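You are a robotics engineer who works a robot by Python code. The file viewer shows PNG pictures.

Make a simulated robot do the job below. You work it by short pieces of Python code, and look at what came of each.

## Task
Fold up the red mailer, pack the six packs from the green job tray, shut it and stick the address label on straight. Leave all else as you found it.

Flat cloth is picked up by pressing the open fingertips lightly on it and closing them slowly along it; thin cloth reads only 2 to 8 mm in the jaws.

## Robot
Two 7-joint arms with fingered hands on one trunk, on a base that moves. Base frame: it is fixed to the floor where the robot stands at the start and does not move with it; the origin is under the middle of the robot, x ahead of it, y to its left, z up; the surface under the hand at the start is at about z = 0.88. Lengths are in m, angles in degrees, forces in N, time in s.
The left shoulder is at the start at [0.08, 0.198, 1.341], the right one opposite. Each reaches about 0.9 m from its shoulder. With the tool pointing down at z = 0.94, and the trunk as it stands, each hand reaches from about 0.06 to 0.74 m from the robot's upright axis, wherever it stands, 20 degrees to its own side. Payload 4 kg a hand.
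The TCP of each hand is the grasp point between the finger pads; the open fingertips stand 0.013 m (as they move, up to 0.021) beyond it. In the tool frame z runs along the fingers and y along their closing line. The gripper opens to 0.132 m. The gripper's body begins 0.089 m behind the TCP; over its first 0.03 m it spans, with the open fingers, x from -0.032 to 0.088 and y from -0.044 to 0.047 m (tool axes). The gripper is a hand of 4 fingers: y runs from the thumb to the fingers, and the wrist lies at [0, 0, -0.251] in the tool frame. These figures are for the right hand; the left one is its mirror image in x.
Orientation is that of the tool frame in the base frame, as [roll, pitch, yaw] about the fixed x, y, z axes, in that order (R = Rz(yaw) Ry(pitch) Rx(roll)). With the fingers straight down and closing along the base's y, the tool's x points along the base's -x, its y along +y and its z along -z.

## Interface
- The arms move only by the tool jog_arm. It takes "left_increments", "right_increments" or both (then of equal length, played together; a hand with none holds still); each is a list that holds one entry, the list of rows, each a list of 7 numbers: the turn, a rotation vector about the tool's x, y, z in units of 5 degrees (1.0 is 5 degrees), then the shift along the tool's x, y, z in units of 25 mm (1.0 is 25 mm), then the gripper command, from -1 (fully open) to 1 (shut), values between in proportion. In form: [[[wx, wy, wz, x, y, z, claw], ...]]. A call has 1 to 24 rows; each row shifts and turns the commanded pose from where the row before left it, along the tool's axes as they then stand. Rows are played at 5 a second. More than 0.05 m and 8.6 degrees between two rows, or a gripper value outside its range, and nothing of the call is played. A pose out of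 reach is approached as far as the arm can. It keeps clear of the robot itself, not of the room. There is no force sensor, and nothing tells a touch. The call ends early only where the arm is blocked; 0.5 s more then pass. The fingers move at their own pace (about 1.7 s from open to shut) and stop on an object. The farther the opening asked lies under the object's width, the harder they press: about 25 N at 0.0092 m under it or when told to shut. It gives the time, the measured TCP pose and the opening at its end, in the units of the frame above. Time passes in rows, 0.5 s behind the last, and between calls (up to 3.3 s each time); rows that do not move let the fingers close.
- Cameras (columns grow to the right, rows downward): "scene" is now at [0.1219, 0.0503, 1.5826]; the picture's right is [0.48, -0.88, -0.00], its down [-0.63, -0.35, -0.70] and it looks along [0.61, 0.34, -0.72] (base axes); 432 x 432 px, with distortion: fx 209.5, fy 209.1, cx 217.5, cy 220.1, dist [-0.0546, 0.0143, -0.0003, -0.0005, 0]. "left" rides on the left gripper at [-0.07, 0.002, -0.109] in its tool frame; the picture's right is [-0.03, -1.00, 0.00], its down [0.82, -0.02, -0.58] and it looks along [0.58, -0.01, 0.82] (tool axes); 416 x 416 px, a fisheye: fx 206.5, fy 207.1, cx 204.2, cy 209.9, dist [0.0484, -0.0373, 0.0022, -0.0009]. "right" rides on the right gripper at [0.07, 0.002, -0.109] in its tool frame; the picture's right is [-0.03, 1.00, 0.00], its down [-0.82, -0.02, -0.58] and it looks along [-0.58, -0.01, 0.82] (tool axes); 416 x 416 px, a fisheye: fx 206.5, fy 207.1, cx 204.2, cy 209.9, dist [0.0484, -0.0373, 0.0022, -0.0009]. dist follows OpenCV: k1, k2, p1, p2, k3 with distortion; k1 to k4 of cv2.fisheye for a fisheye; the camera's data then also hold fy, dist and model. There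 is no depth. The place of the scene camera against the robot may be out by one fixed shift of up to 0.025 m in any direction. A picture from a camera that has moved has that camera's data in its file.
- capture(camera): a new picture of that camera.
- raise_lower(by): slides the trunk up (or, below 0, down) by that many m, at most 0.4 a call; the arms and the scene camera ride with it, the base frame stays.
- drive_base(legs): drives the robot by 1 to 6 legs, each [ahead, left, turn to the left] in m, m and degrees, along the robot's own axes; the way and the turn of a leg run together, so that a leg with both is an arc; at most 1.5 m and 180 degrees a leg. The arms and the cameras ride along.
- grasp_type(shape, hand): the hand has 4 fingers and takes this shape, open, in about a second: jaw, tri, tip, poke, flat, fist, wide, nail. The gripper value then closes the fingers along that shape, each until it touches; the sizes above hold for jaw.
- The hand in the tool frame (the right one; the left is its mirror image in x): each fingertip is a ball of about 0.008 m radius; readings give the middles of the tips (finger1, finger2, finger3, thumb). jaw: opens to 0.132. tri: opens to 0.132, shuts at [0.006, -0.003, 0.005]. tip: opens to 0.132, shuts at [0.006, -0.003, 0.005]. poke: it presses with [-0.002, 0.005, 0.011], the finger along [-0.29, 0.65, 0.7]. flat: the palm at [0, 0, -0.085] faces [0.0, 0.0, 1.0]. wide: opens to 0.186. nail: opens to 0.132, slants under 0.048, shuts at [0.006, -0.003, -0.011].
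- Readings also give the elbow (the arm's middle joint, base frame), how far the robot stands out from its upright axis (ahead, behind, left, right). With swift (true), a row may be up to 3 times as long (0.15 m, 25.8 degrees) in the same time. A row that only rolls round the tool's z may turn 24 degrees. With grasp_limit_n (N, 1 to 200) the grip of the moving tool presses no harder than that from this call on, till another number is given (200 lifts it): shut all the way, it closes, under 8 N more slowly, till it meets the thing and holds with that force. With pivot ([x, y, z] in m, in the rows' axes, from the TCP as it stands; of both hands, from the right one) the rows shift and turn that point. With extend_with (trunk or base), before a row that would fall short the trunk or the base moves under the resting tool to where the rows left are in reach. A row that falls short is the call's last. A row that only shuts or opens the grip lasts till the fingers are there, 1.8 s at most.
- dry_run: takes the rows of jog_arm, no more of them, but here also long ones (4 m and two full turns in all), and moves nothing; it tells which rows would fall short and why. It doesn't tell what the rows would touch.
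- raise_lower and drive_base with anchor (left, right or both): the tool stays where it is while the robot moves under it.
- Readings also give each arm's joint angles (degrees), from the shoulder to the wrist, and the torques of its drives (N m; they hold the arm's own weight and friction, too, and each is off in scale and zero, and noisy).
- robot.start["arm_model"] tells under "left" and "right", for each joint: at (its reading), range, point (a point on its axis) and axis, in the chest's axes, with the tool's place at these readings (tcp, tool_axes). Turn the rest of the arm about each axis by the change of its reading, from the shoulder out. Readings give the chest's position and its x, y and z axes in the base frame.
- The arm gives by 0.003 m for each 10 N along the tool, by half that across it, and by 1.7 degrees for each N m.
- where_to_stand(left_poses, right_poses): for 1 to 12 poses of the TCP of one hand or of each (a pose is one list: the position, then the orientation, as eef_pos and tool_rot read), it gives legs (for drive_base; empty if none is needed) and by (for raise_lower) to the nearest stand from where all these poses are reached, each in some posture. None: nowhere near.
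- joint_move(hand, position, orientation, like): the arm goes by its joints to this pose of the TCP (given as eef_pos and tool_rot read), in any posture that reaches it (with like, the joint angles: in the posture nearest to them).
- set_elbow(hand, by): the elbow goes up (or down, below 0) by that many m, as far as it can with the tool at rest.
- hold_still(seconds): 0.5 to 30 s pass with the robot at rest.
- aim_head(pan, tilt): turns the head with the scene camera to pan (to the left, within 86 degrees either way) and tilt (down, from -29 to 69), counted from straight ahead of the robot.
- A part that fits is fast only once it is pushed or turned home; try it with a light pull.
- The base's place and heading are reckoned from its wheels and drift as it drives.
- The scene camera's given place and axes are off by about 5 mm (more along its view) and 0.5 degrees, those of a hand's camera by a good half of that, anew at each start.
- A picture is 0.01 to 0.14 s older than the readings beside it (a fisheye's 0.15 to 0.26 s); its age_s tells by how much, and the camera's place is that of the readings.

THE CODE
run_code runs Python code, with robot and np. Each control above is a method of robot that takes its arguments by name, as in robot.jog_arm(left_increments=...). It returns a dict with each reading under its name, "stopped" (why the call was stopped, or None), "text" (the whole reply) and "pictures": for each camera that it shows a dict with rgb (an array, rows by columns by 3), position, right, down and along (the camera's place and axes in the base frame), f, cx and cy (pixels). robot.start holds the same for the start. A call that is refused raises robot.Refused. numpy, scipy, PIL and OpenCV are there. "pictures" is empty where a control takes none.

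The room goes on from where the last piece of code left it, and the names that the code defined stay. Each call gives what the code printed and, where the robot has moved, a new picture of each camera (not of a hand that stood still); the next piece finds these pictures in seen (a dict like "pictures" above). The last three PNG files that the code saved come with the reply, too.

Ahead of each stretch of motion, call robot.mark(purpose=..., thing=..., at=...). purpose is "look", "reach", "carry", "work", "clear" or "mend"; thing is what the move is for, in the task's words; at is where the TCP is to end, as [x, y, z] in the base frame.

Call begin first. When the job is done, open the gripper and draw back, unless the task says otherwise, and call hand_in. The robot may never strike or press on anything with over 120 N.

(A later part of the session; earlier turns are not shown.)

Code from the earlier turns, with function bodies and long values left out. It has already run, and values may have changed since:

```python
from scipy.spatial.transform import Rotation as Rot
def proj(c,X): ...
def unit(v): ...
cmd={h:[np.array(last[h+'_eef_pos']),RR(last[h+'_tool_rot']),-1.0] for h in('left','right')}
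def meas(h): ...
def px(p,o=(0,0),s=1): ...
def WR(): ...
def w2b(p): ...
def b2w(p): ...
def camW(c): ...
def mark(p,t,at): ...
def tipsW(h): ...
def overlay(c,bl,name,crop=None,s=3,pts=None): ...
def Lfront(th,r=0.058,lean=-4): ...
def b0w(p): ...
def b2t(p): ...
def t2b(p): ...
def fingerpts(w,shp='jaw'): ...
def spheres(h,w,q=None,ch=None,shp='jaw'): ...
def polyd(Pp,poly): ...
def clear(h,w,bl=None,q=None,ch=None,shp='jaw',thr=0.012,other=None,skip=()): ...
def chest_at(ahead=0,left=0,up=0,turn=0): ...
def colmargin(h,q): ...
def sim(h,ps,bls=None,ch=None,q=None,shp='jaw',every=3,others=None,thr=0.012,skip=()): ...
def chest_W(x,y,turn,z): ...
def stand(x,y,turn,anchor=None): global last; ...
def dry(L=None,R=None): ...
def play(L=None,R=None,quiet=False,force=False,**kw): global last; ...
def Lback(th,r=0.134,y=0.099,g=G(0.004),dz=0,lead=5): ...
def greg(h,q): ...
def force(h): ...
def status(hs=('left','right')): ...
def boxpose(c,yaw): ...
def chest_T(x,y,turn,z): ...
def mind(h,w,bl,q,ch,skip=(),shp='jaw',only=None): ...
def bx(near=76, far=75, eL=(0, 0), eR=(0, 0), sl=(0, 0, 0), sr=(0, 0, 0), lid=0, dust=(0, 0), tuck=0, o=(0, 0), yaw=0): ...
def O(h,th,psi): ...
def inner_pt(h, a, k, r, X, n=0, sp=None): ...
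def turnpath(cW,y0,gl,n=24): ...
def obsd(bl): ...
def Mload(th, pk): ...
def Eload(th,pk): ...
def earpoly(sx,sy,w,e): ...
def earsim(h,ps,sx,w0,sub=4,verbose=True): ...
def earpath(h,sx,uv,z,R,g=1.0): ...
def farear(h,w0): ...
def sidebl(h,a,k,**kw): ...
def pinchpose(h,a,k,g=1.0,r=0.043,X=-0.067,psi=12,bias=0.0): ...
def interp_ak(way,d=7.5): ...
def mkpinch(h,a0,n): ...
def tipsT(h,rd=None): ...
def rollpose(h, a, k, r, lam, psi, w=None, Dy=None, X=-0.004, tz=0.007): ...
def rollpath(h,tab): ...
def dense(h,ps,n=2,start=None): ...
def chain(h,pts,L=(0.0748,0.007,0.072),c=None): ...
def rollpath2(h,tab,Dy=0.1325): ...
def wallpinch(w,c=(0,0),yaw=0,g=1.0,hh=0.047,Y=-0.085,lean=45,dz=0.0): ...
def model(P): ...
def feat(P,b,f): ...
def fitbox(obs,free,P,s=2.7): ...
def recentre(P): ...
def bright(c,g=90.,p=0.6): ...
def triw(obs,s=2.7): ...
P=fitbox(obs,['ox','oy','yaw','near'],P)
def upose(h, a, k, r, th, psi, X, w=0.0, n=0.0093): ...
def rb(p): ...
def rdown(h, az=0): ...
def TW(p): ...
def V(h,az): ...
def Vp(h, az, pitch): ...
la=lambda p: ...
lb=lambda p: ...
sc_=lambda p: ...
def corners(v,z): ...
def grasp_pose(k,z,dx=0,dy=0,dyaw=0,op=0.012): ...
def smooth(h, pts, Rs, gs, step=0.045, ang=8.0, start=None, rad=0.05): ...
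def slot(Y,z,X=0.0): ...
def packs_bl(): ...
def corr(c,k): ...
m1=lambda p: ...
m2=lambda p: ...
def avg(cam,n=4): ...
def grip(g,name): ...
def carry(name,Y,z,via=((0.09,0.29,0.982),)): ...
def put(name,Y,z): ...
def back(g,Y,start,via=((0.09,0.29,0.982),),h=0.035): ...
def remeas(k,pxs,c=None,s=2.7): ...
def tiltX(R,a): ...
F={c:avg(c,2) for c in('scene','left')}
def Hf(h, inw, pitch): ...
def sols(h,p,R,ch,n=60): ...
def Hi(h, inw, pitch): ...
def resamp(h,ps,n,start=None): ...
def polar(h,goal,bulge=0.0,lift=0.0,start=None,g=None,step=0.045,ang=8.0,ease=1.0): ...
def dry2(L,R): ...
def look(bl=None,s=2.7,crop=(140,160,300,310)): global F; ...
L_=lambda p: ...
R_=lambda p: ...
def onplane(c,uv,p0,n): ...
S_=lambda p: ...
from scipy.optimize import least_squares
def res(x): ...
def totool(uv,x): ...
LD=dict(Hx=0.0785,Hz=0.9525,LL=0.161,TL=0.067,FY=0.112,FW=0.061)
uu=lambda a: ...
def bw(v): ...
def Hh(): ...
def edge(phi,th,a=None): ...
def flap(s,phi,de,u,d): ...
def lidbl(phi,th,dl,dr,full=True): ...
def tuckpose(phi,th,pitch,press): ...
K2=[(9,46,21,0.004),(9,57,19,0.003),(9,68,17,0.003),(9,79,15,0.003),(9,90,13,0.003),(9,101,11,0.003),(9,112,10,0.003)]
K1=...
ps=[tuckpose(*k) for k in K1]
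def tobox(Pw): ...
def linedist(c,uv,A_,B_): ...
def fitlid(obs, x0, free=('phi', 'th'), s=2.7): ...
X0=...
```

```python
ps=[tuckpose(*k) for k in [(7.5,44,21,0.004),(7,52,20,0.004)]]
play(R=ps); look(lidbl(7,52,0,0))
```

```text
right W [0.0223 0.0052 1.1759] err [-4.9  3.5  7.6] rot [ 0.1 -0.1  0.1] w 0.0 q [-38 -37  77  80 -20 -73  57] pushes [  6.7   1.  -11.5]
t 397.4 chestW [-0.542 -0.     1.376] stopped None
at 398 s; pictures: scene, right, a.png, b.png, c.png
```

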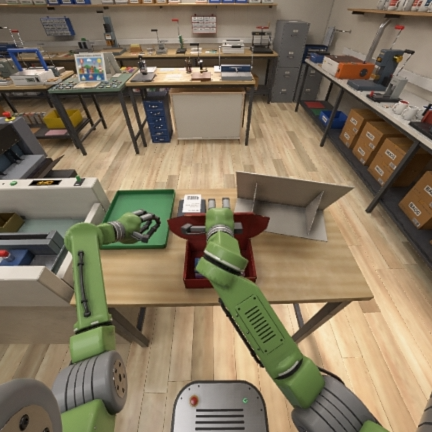

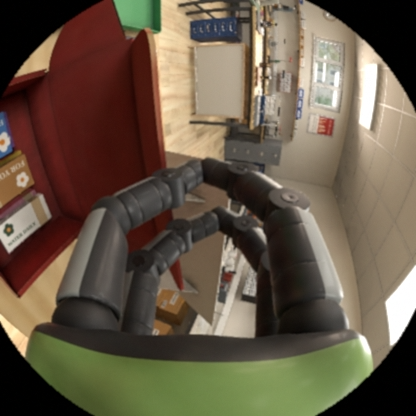

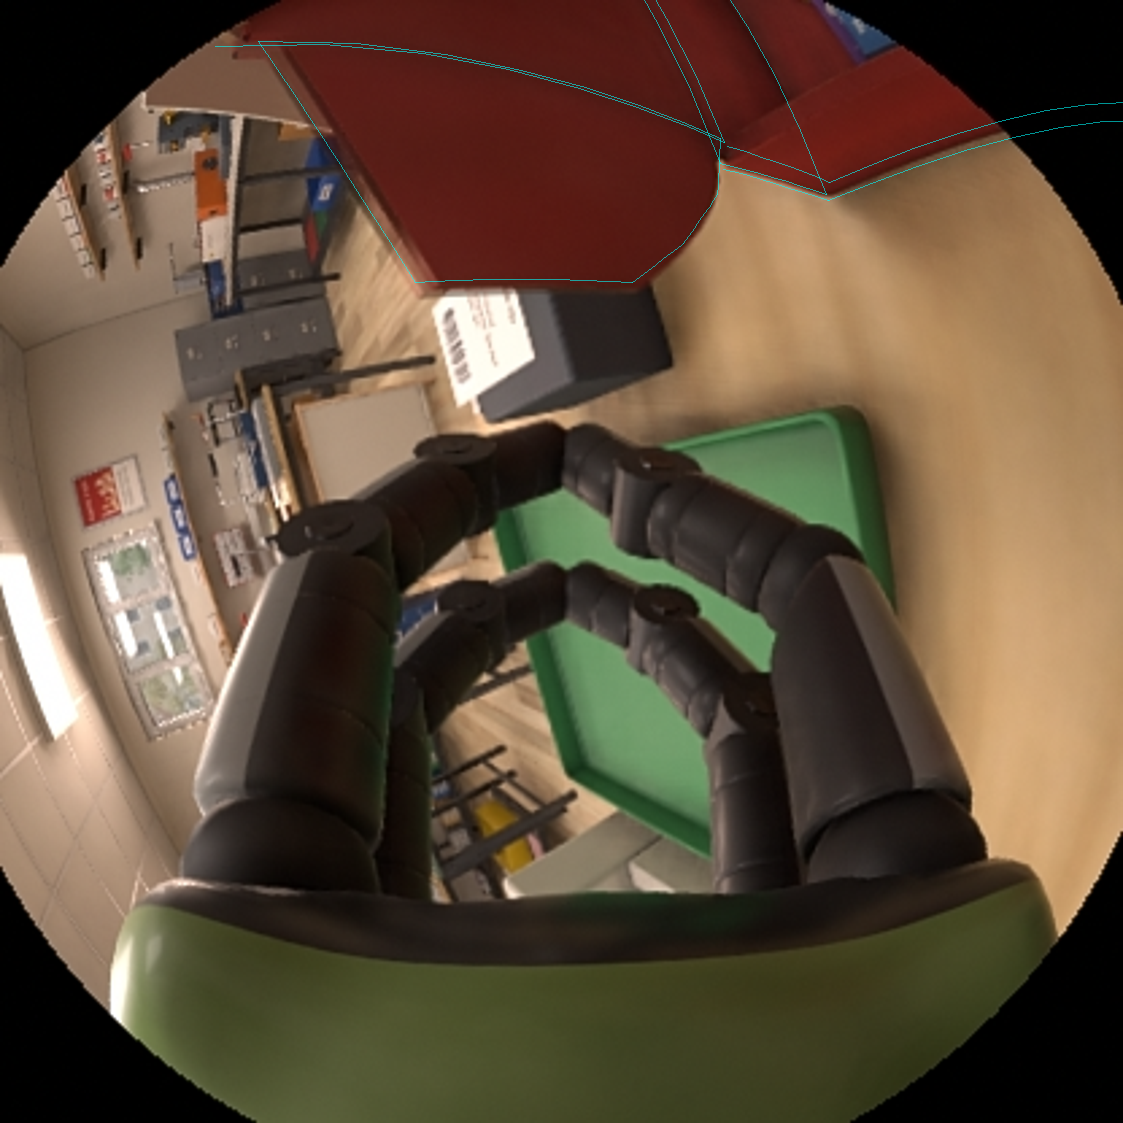

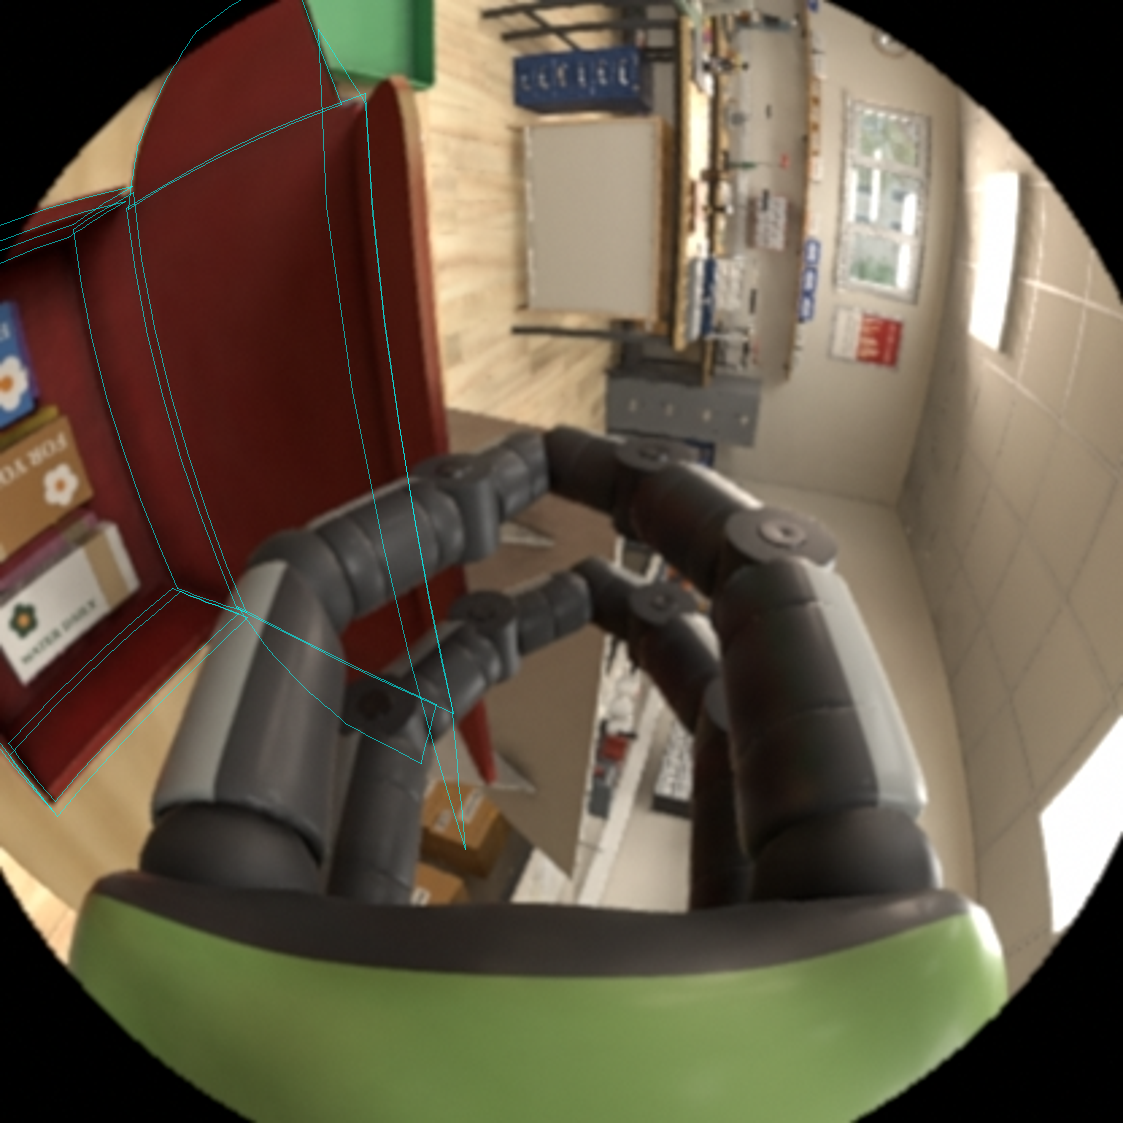

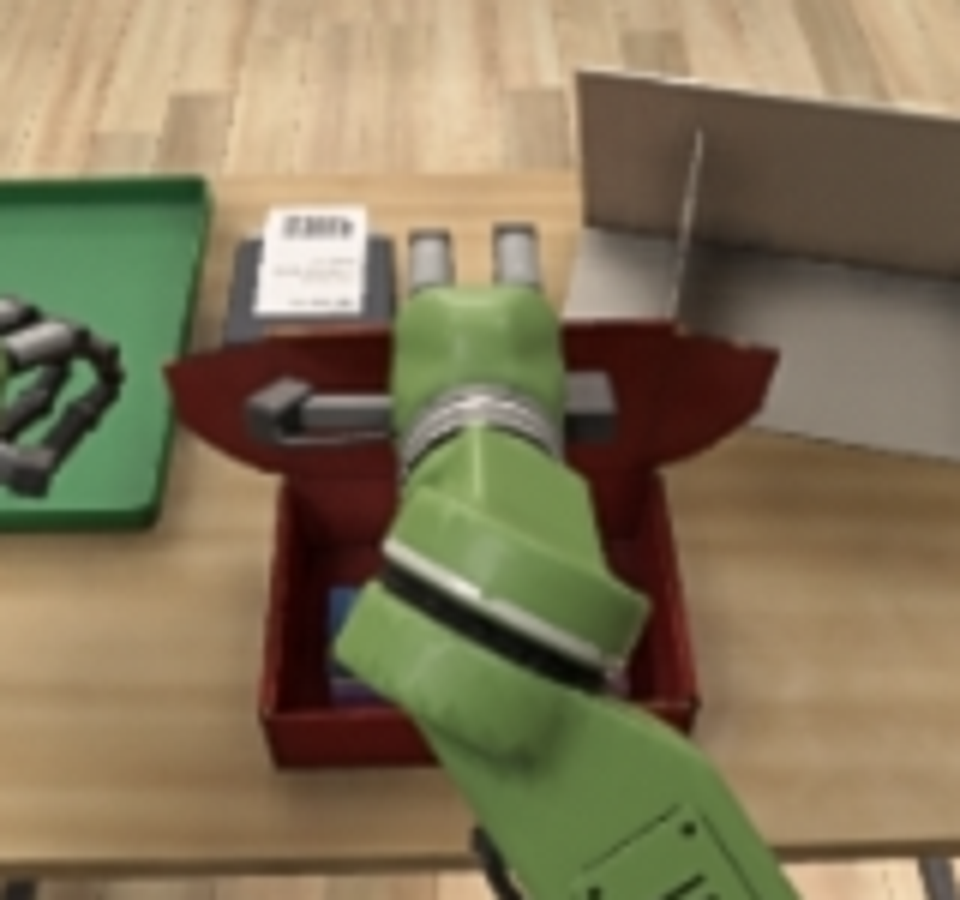

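```python
last=robot.hold_still(seconds=0.5); status(['right']); look(None); print(np.round(tipsW('right'),4))
overlay(bright(F['right'],200,0.7),None,'b.png',None,2.7);
```

```text
right W [0.0268 0.0041 1.1712] err [-0.4  2.5  2.9] rot [ 0.1  0.  -0. ] w 0.0 q [-38 -37  77  80 -20 -72  57] pushes [ 1.1  0.3 -5.8]
t 398.2 chestW [-0.539  0.     1.375] stopped None
[[ 0.0328  0.0216  1.1743]
 [ 0.038  -0.0147  1.1789]
 [ 0.0303 -0.0139  1.1742]
 [ 0.0291  0.0219  1.1665]]
at 398 s; pictures: scene, a.png, c.png, b.png
```

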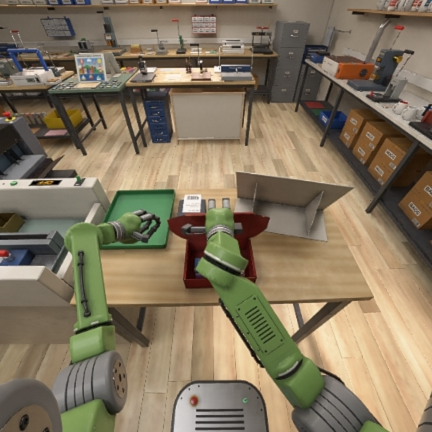

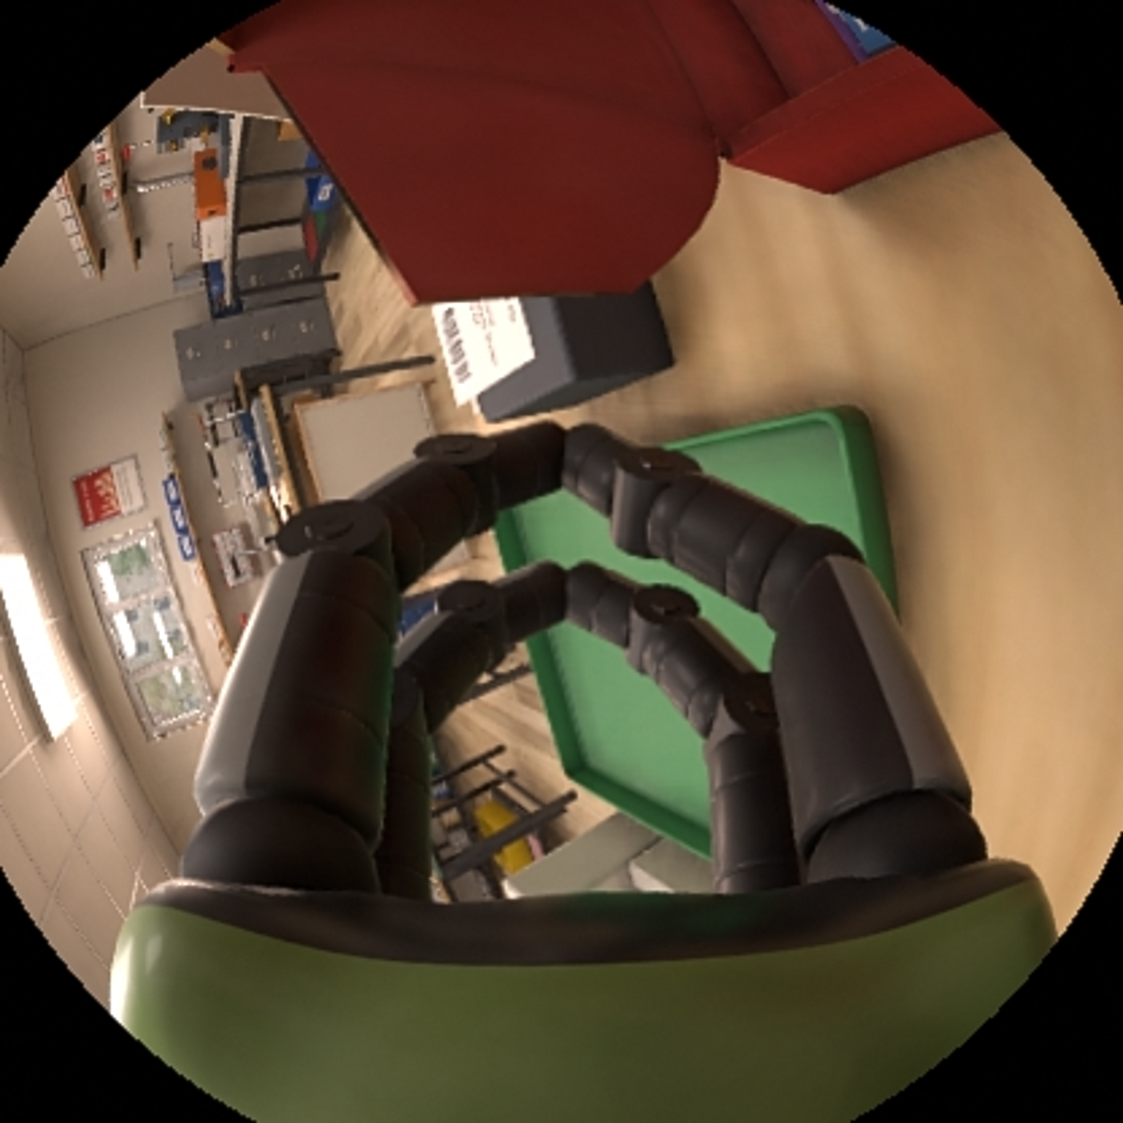

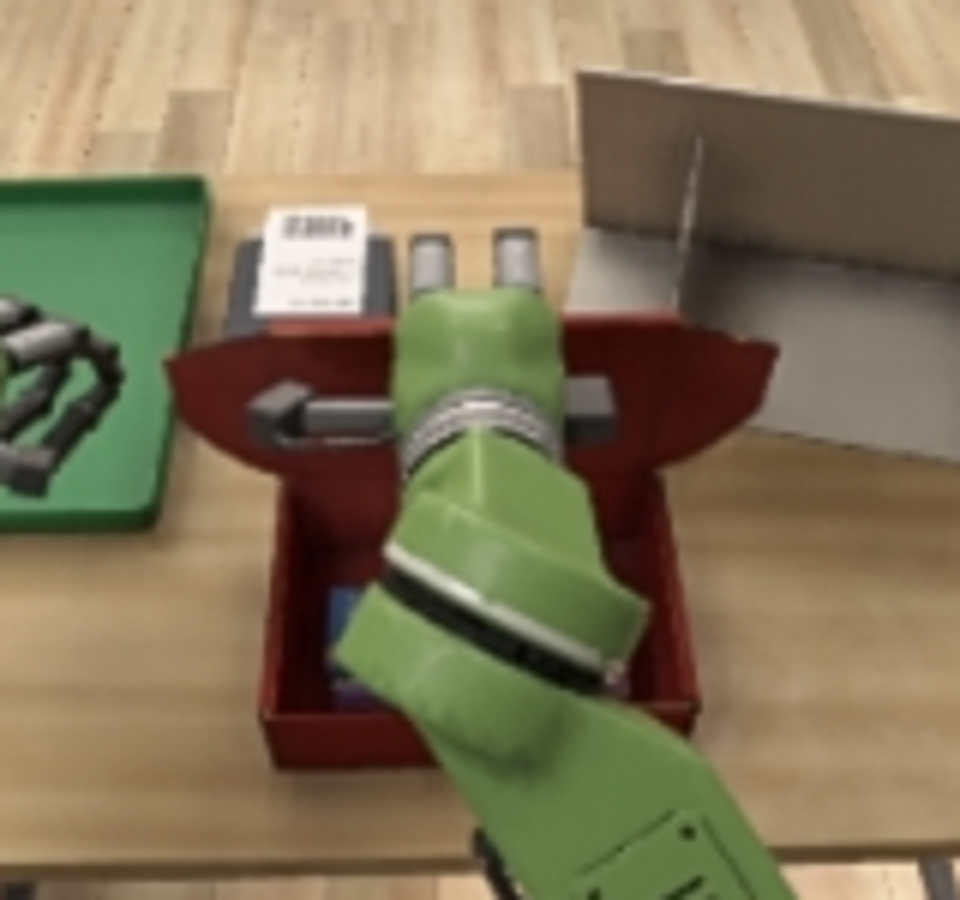

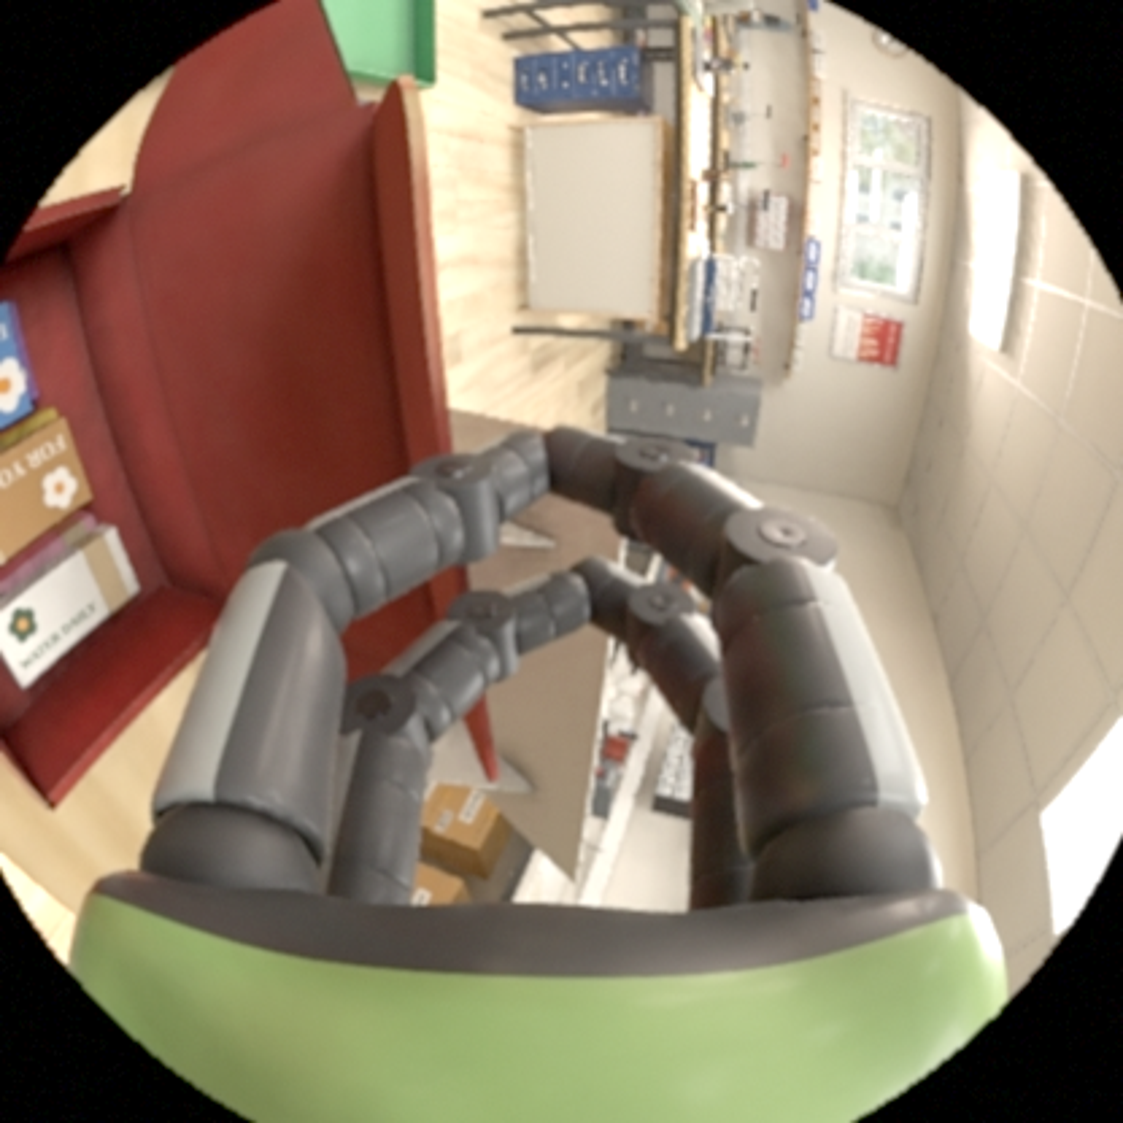

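```python
X0=fitlid([('right',(375,130),'tuck',0,1),('right',(388,350),'tuck',0,1),('right',(402,470),'tuck',0,1),('right',(422,200),'tuck',2,3),('right',(438,350),'tuck',2,3),('right',(492,775),'tuck',2,3),('left',(413,301),'flapl',4,None)],dict(X0,phi=6.,th=40.))
p,R=meas('right'); E=w2b(bw(edge(X0['phi'],X0['th']))); print('edge in tool',R.inv().apply(E-p).round(4),'in cmd',cmd['right'][1].inv().apply(E-cmd['right'][0]).round(4))
```

```text
{'phi': 6.8, 'th': 41.0} [-0.4  2.7  4.   0.   0.9 -1.6  1.3 -6.2]
edge in tool [-0.0025 -0.0199 -0.0142] in cmd [-0.     -0.0173 -0.0155]
at 398 s; pictures: none, as the robot has not moved
```

```python
def tuckpose2(phi,th,pitch):
    R=Hi('right',0,pitch); return [w2b(bw(edge(phi,th)))-R.apply([0,-0.018,-0.0155]),R,1.0]
K2=[(6.5,50,19),(6.5,59,17),(6,68,15),(6,77,14),(6,86,12),(6,95,11),(6,104,10),(6,113,10)]
ps=[tuckpose2(*k) for k in K2]; play(R=ps); look(lidbl(6,113,0,0)); print(np.round(tipsW('right'),4))
```

```text
right W [0.0172 0.0043 1.0972] err [-1.2  2.8  2. ] rot [-0.  0. -0.] w 0.0 q [-41 -37  60  82 -46 -54  73] pushes [ 2.1  0.4 -3.4]
t 400.2 chestW [-0.538  0.     1.375] stopped None
[[ 0.0227  0.0217  1.1014]
 [ 0.0269 -0.0145  1.1067]
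 [ 0.0202 -0.0132  1.0998]
 [ 0.0204  0.022   1.093 ]]
at 400 s; pictures: scene, right, a.png, b.png, c.png
```

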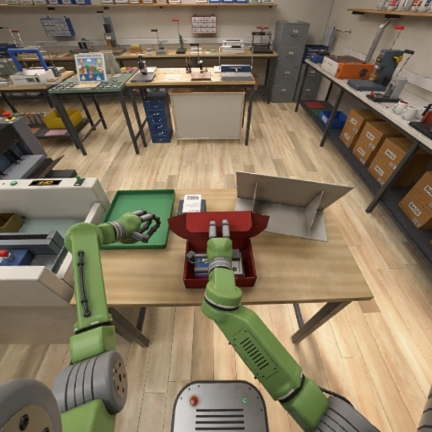

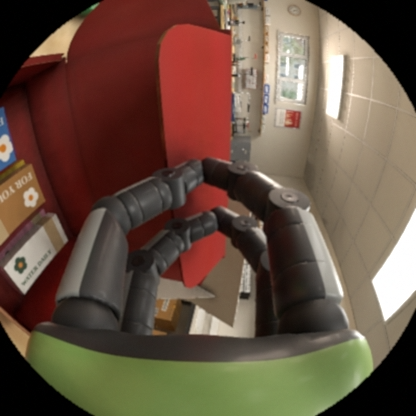

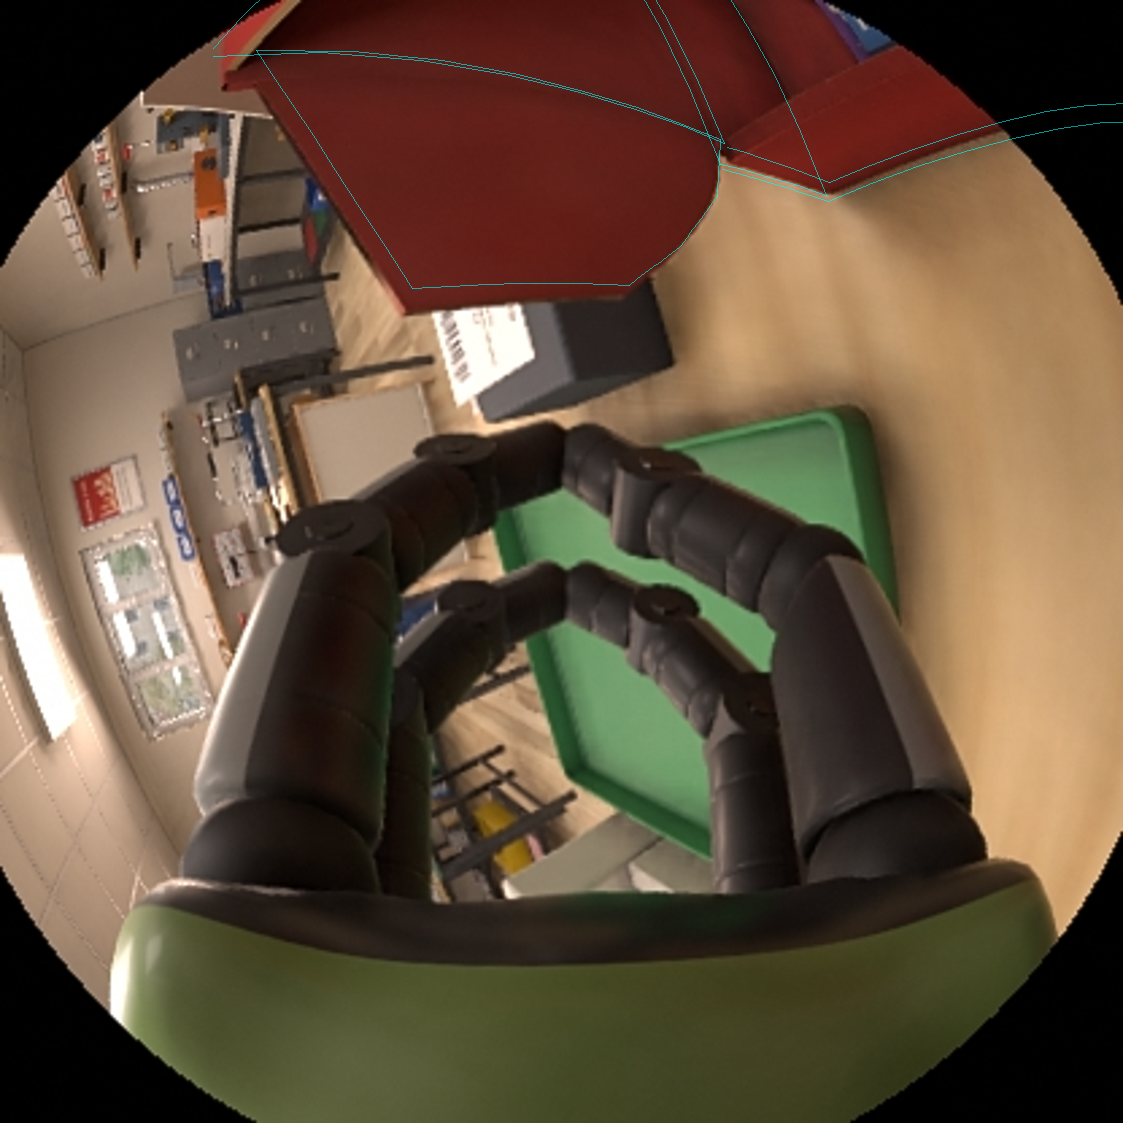

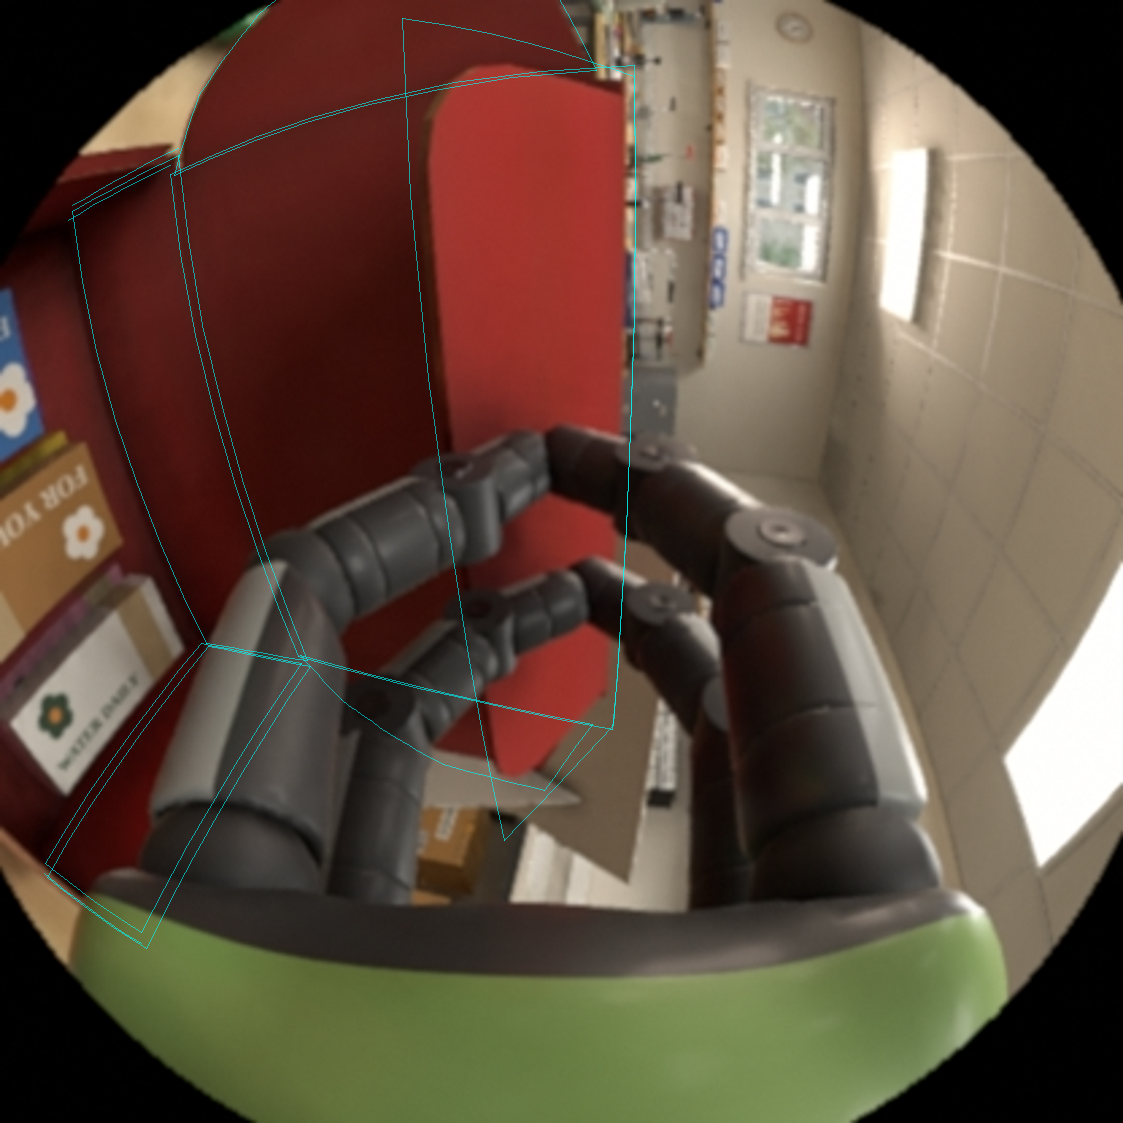

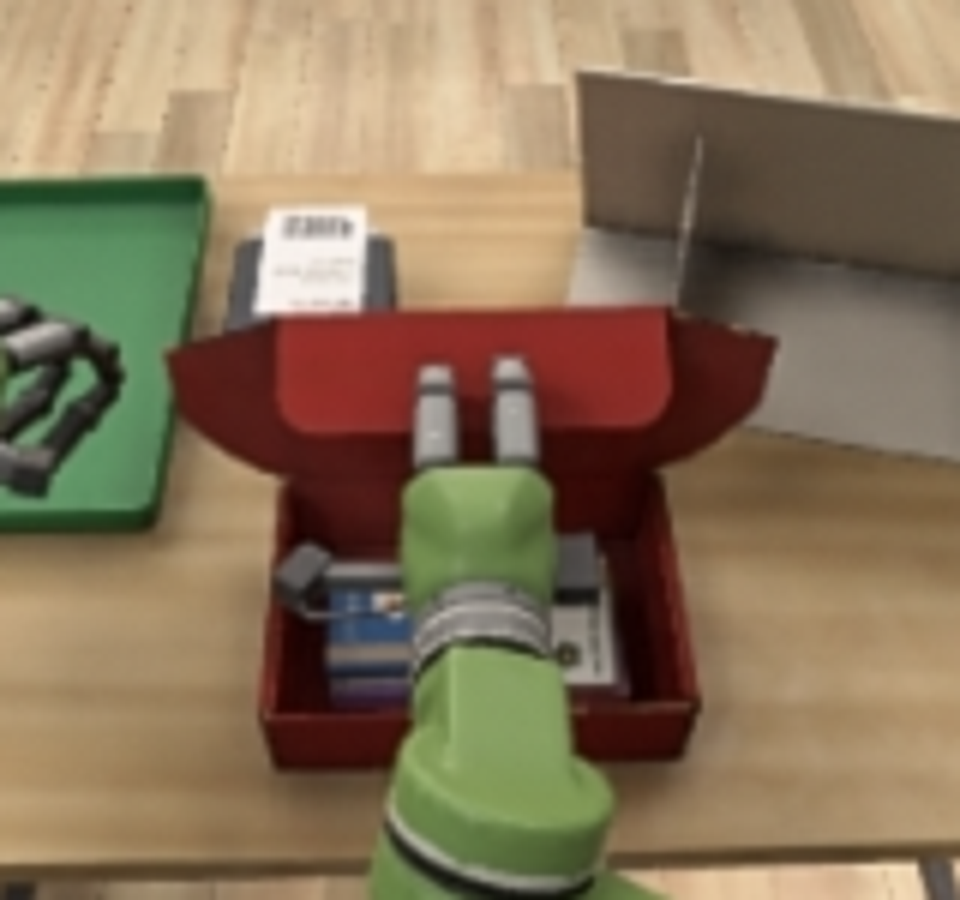

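```python
ps=[tuckpose2(*k) for k in [(5,98,11),(4.5,82,13),(4,66,16),(3.5,52,20)]]
gR=[w2b(bw([0.075,-0.228,1.062])),Hi('right',30,35),1.0]
ps2=smooth('right',[bw([0.035,-0.03,1.195]),bw([0.035,-0.16,1.19]),bw([0.045,-0.235,1.11]),b2w(gR[0])],[Hi('right',2,24),None,Hi('right',28,35),gR[1]],[None]*4,start=ps[-1],rad=0.06,step=0.04)
sim('right',ps+ps2,[lidbl(5,98,0,0),lidbl(4.5,82,0,0),lidbl(4,66,0,0),lidbl(3.5,60,0,0)],every=2,thr=0.02); print(dry(R=ps+ps2))
```

```text
r 0 [0.015 0.001 1.113] [-40 -38  63  83 -42 -56  70]   dist-tuck -9
r 1 [0.015 0.001 1.131] [-40 -39  67  83 -36 -60  65]   dist-tuck -10
r 2 [0.021 0.002 1.149] [-39 -38  71  82 -28 -65  60]   dist-tuck -8
r 3 [0.031 0.002 1.163] [-37 -36  76  79 -20 -70  56]   dist-tuck -4
r 4 [ 0.032 -0.025  1.188] [-32 -39  82  81  -9 -75  47]   
r 6 [ 0.034 -0.096  1.192] [-13 -47  87  86  19 -75  22]   
r 8 [ 0.038 -0.166  1.174] [  7 -45  89  80  47 -82   0]  COLUMN 0.006 
r 9 [ 0.041 -0.194  1.151] [ 14 -41  88  74  57 -86  -8]  COLUMN 0.000 
r 10 [ 0.045 -0.219  1.124] [ 20 -36  86  67  65 -90 -16]   
r 12 [ 0.077 -0.225  1.062] [ 20 -25  76  56  67 -86 -27]   
True
at 400 s; pictures: scene
```

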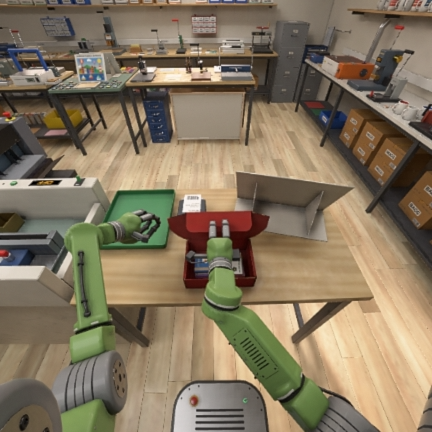

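```python
ps2=smooth('right',[bw([0.05,-0.03,1.198]),bw([0.075,-0.16,1.19]),bw([0.08,-0.24,1.12]),b2w(gR[0])],[Hi('right',2,26),None,Hi('right',28,35),gR[1]],[None]*4,start=ps[-1],rad=0.06,step=0.04)
sim('right',ps+ps2,[lidbl(5,98,0,0),lidbl(4.5,82,0,0),lidbl(4,66,0,0),lidbl(3.5,60,0,0)],every=2,thr=0.02)
mark('reach','right dust flap of the mailer',b2w(gR[0]))
play(R=ps+ps2); look(lidbl(3.5,60,0,0))
```

```text
r 0 [0.015 0.001 1.113] [-40 -38  63  83 -42 -56  70]   dist-tuck -9
r 1 [0.015 0.001 1.131] [-40 -39  67  83 -36 -60  65]   dist-tuck -10
r 2 [0.021 0.002 1.149] [-39 -38  71  82 -28 -65  60]   dist-tuck -8
r 3 [0.031 0.002 1.163] [-37 -36  76  79 -20 -70  56]   dist-tuck -4
r 4 [ 0.044 -0.022  1.189] [-31 -36  83  77  -7 -77  47]   
r 6 [ 0.061 -0.092  1.194] [-12 -39  88  78  19 -77  23]   
r 8 [ 0.075 -0.163  1.178] [  6 -35  88  71  45 -82   2]  COLUMN 0.013 
r 10 [ 0.081 -0.221  1.133] [ 18 -26  84  60  64 -90 -14]   
r 12 [ 0.077 -0.225  1.062] [ 20 -24  76  57  67 -86 -26]   
right W [ 0.0781 -0.2217  1.0624] err [1.4 3.6 0.4] rot [-0.1 -0.2 -0.1] w 0.0 q [ 20 -25  74  60  67 -86 -26] pushes [ 2.3  0.9 -0.5]
t 403.2 chestW [-0.538 -0.     1.376] stopped None
at 403 s; pictures: scene, right, a.png, b.png, c.png
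```

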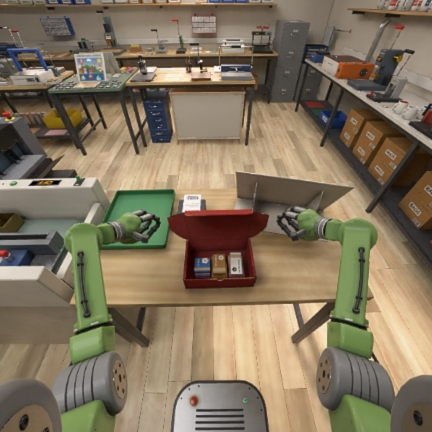

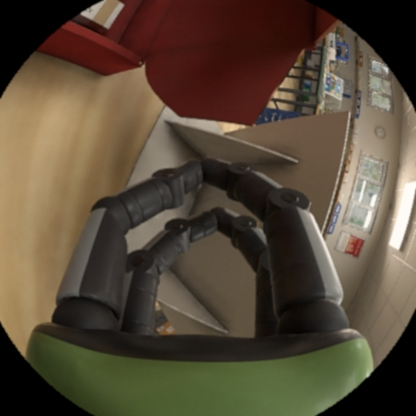

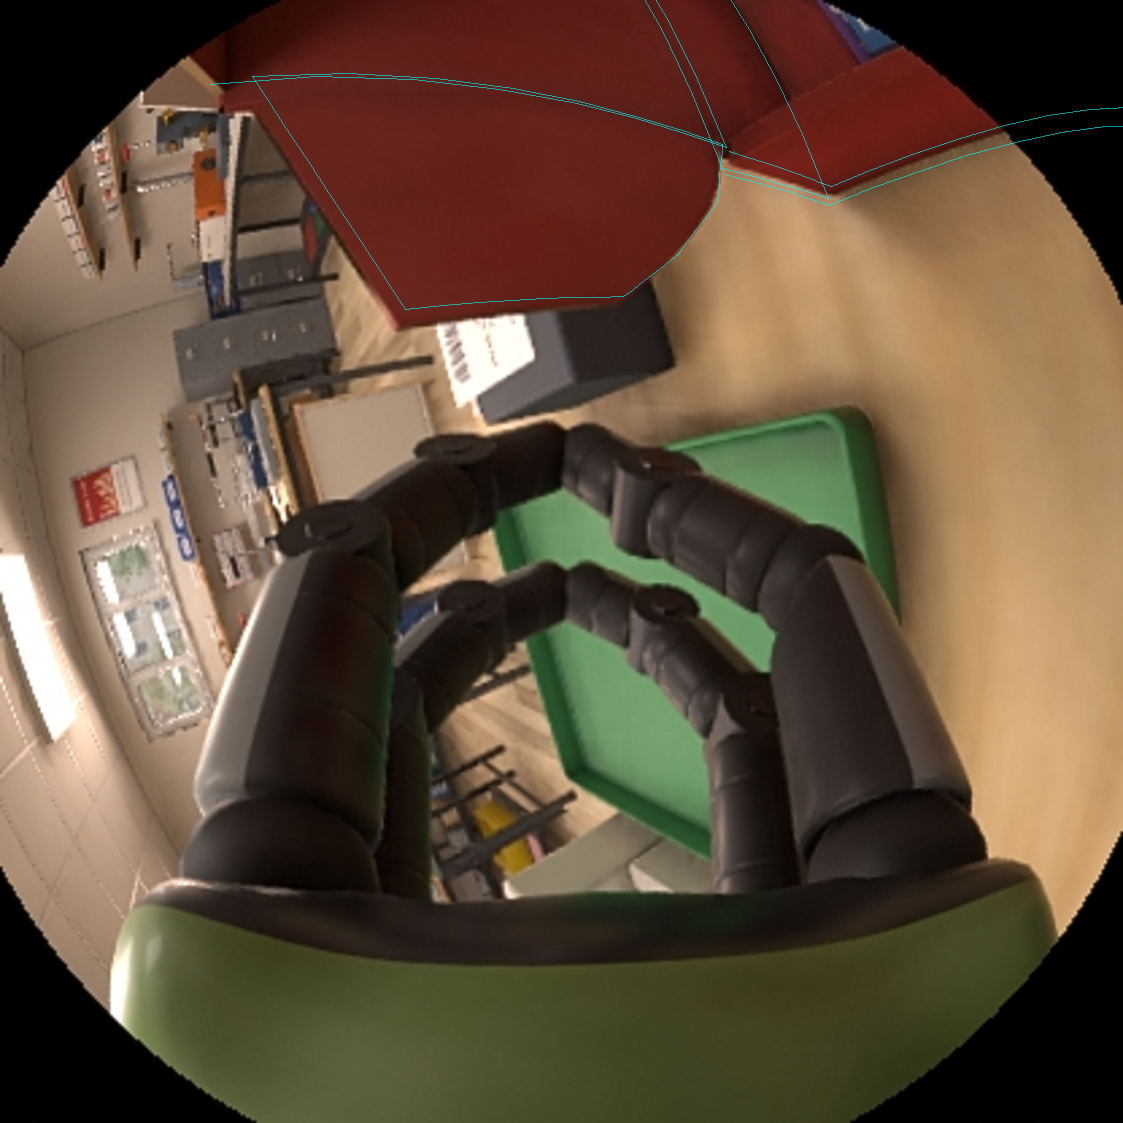

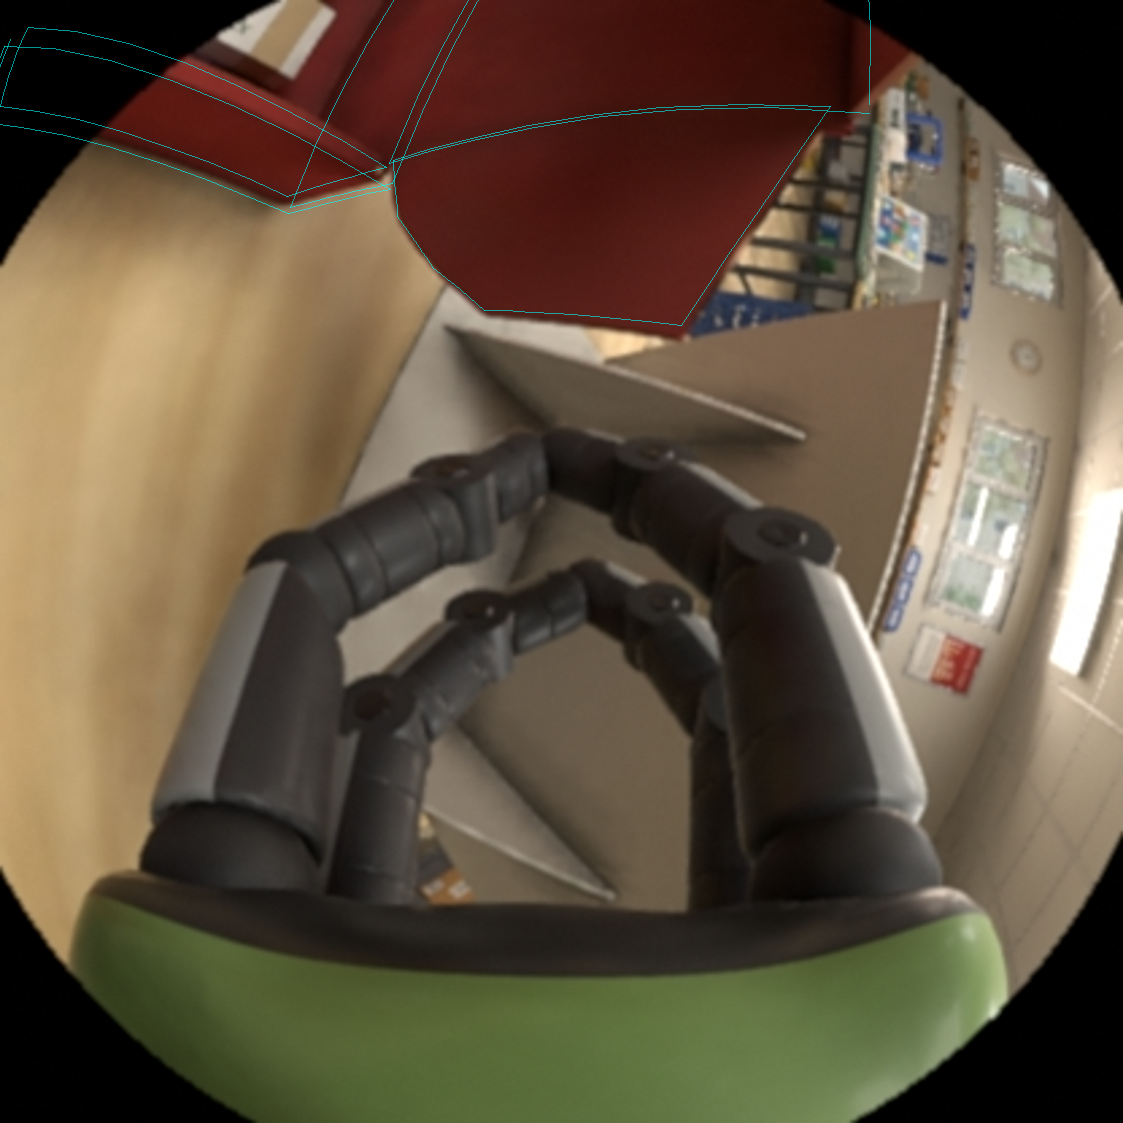

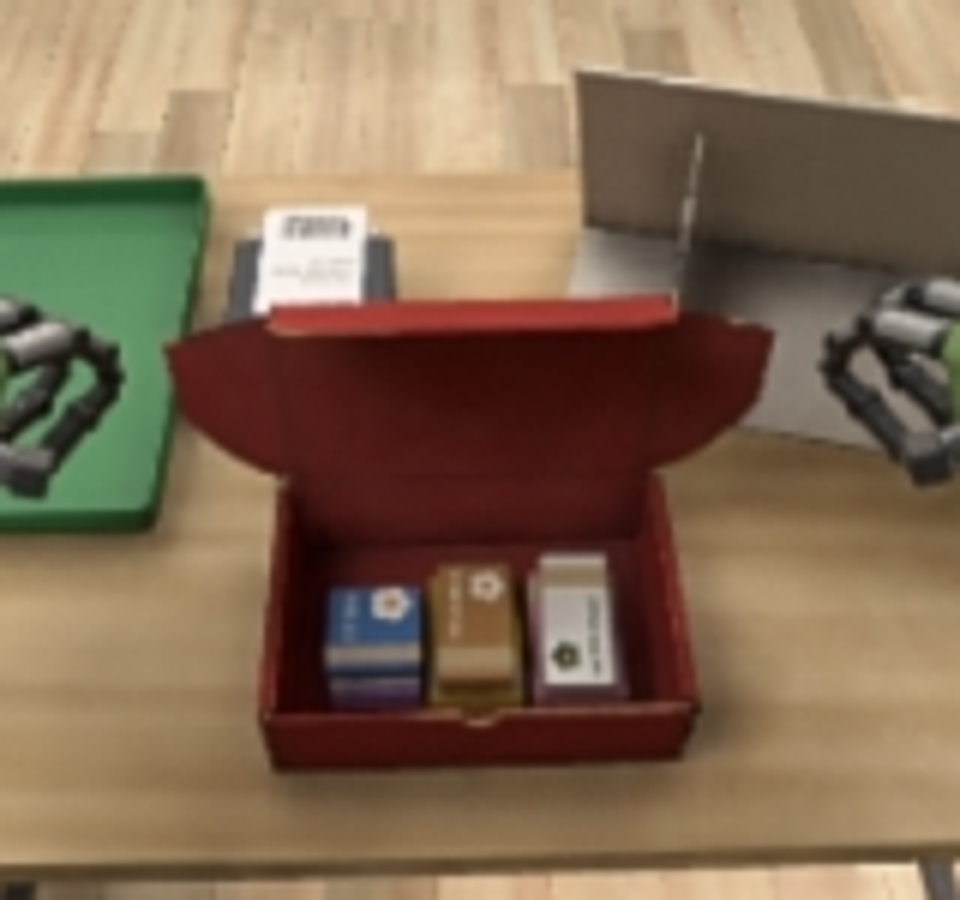

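```python
X0=fitlid([('left',(398,327),'flapl',4,None),('left',(223,108),'lid',3,None),('right',(688,339),'flapr',4,None),('right',(487,313),'flapr',3,None),('right',(852,133),'lid',2,None)],dict(X0,phi=1.,th=60.),free=('phi',))
n=WR().inv().apply(WR().apply(Rot.from_euler('z',P['yaw'],degrees=True).apply(uu(X0['phi']+90))))
for c,uv in[('left',(398,327)),('left',(622,302)),('left',(223,108)),('right',(688,339)),('right',(487,313)),('right',(852,133))]:
    print(c,tobox(onplane(camW(F[c]),px(uv,s=2.7),bw(Hh())+n*0.0015,n)).round(4))
print(tobox(tipsW('left')).round(4),tobox(tipsW('right')).round(4))
```

```text
{'phi': 1.0} [-0.7 -2.5 -5.8 -1.   0.8 -1.3  1.9  0.4  7.6 -0. ]
left [0.0747 0.1749 1.082 ]
left [0.0757 0.1737 1.0247]
left [0.0742 0.1161 1.1101]
right [ 0.0747 -0.1744  1.0818]
right [ 0.0757 -0.1732  1.0249]
right [ 0.0743 -0.1153  1.1089]
[[0.0805 0.2073 1.0554]
 [0.0971 0.2409 1.0541]
 [0.0928 0.243  1.0463]
 [0.0753 0.2116 1.0482]] [[ 0.0739 -0.2059  1.0637]
 [ 0.0967 -0.2346  1.0672]
 [ 0.0881 -0.2378  1.0637]
 [ 0.0675 -0.209   1.0559]]
at 403 s; pictures: none, as the robot has not moved
```

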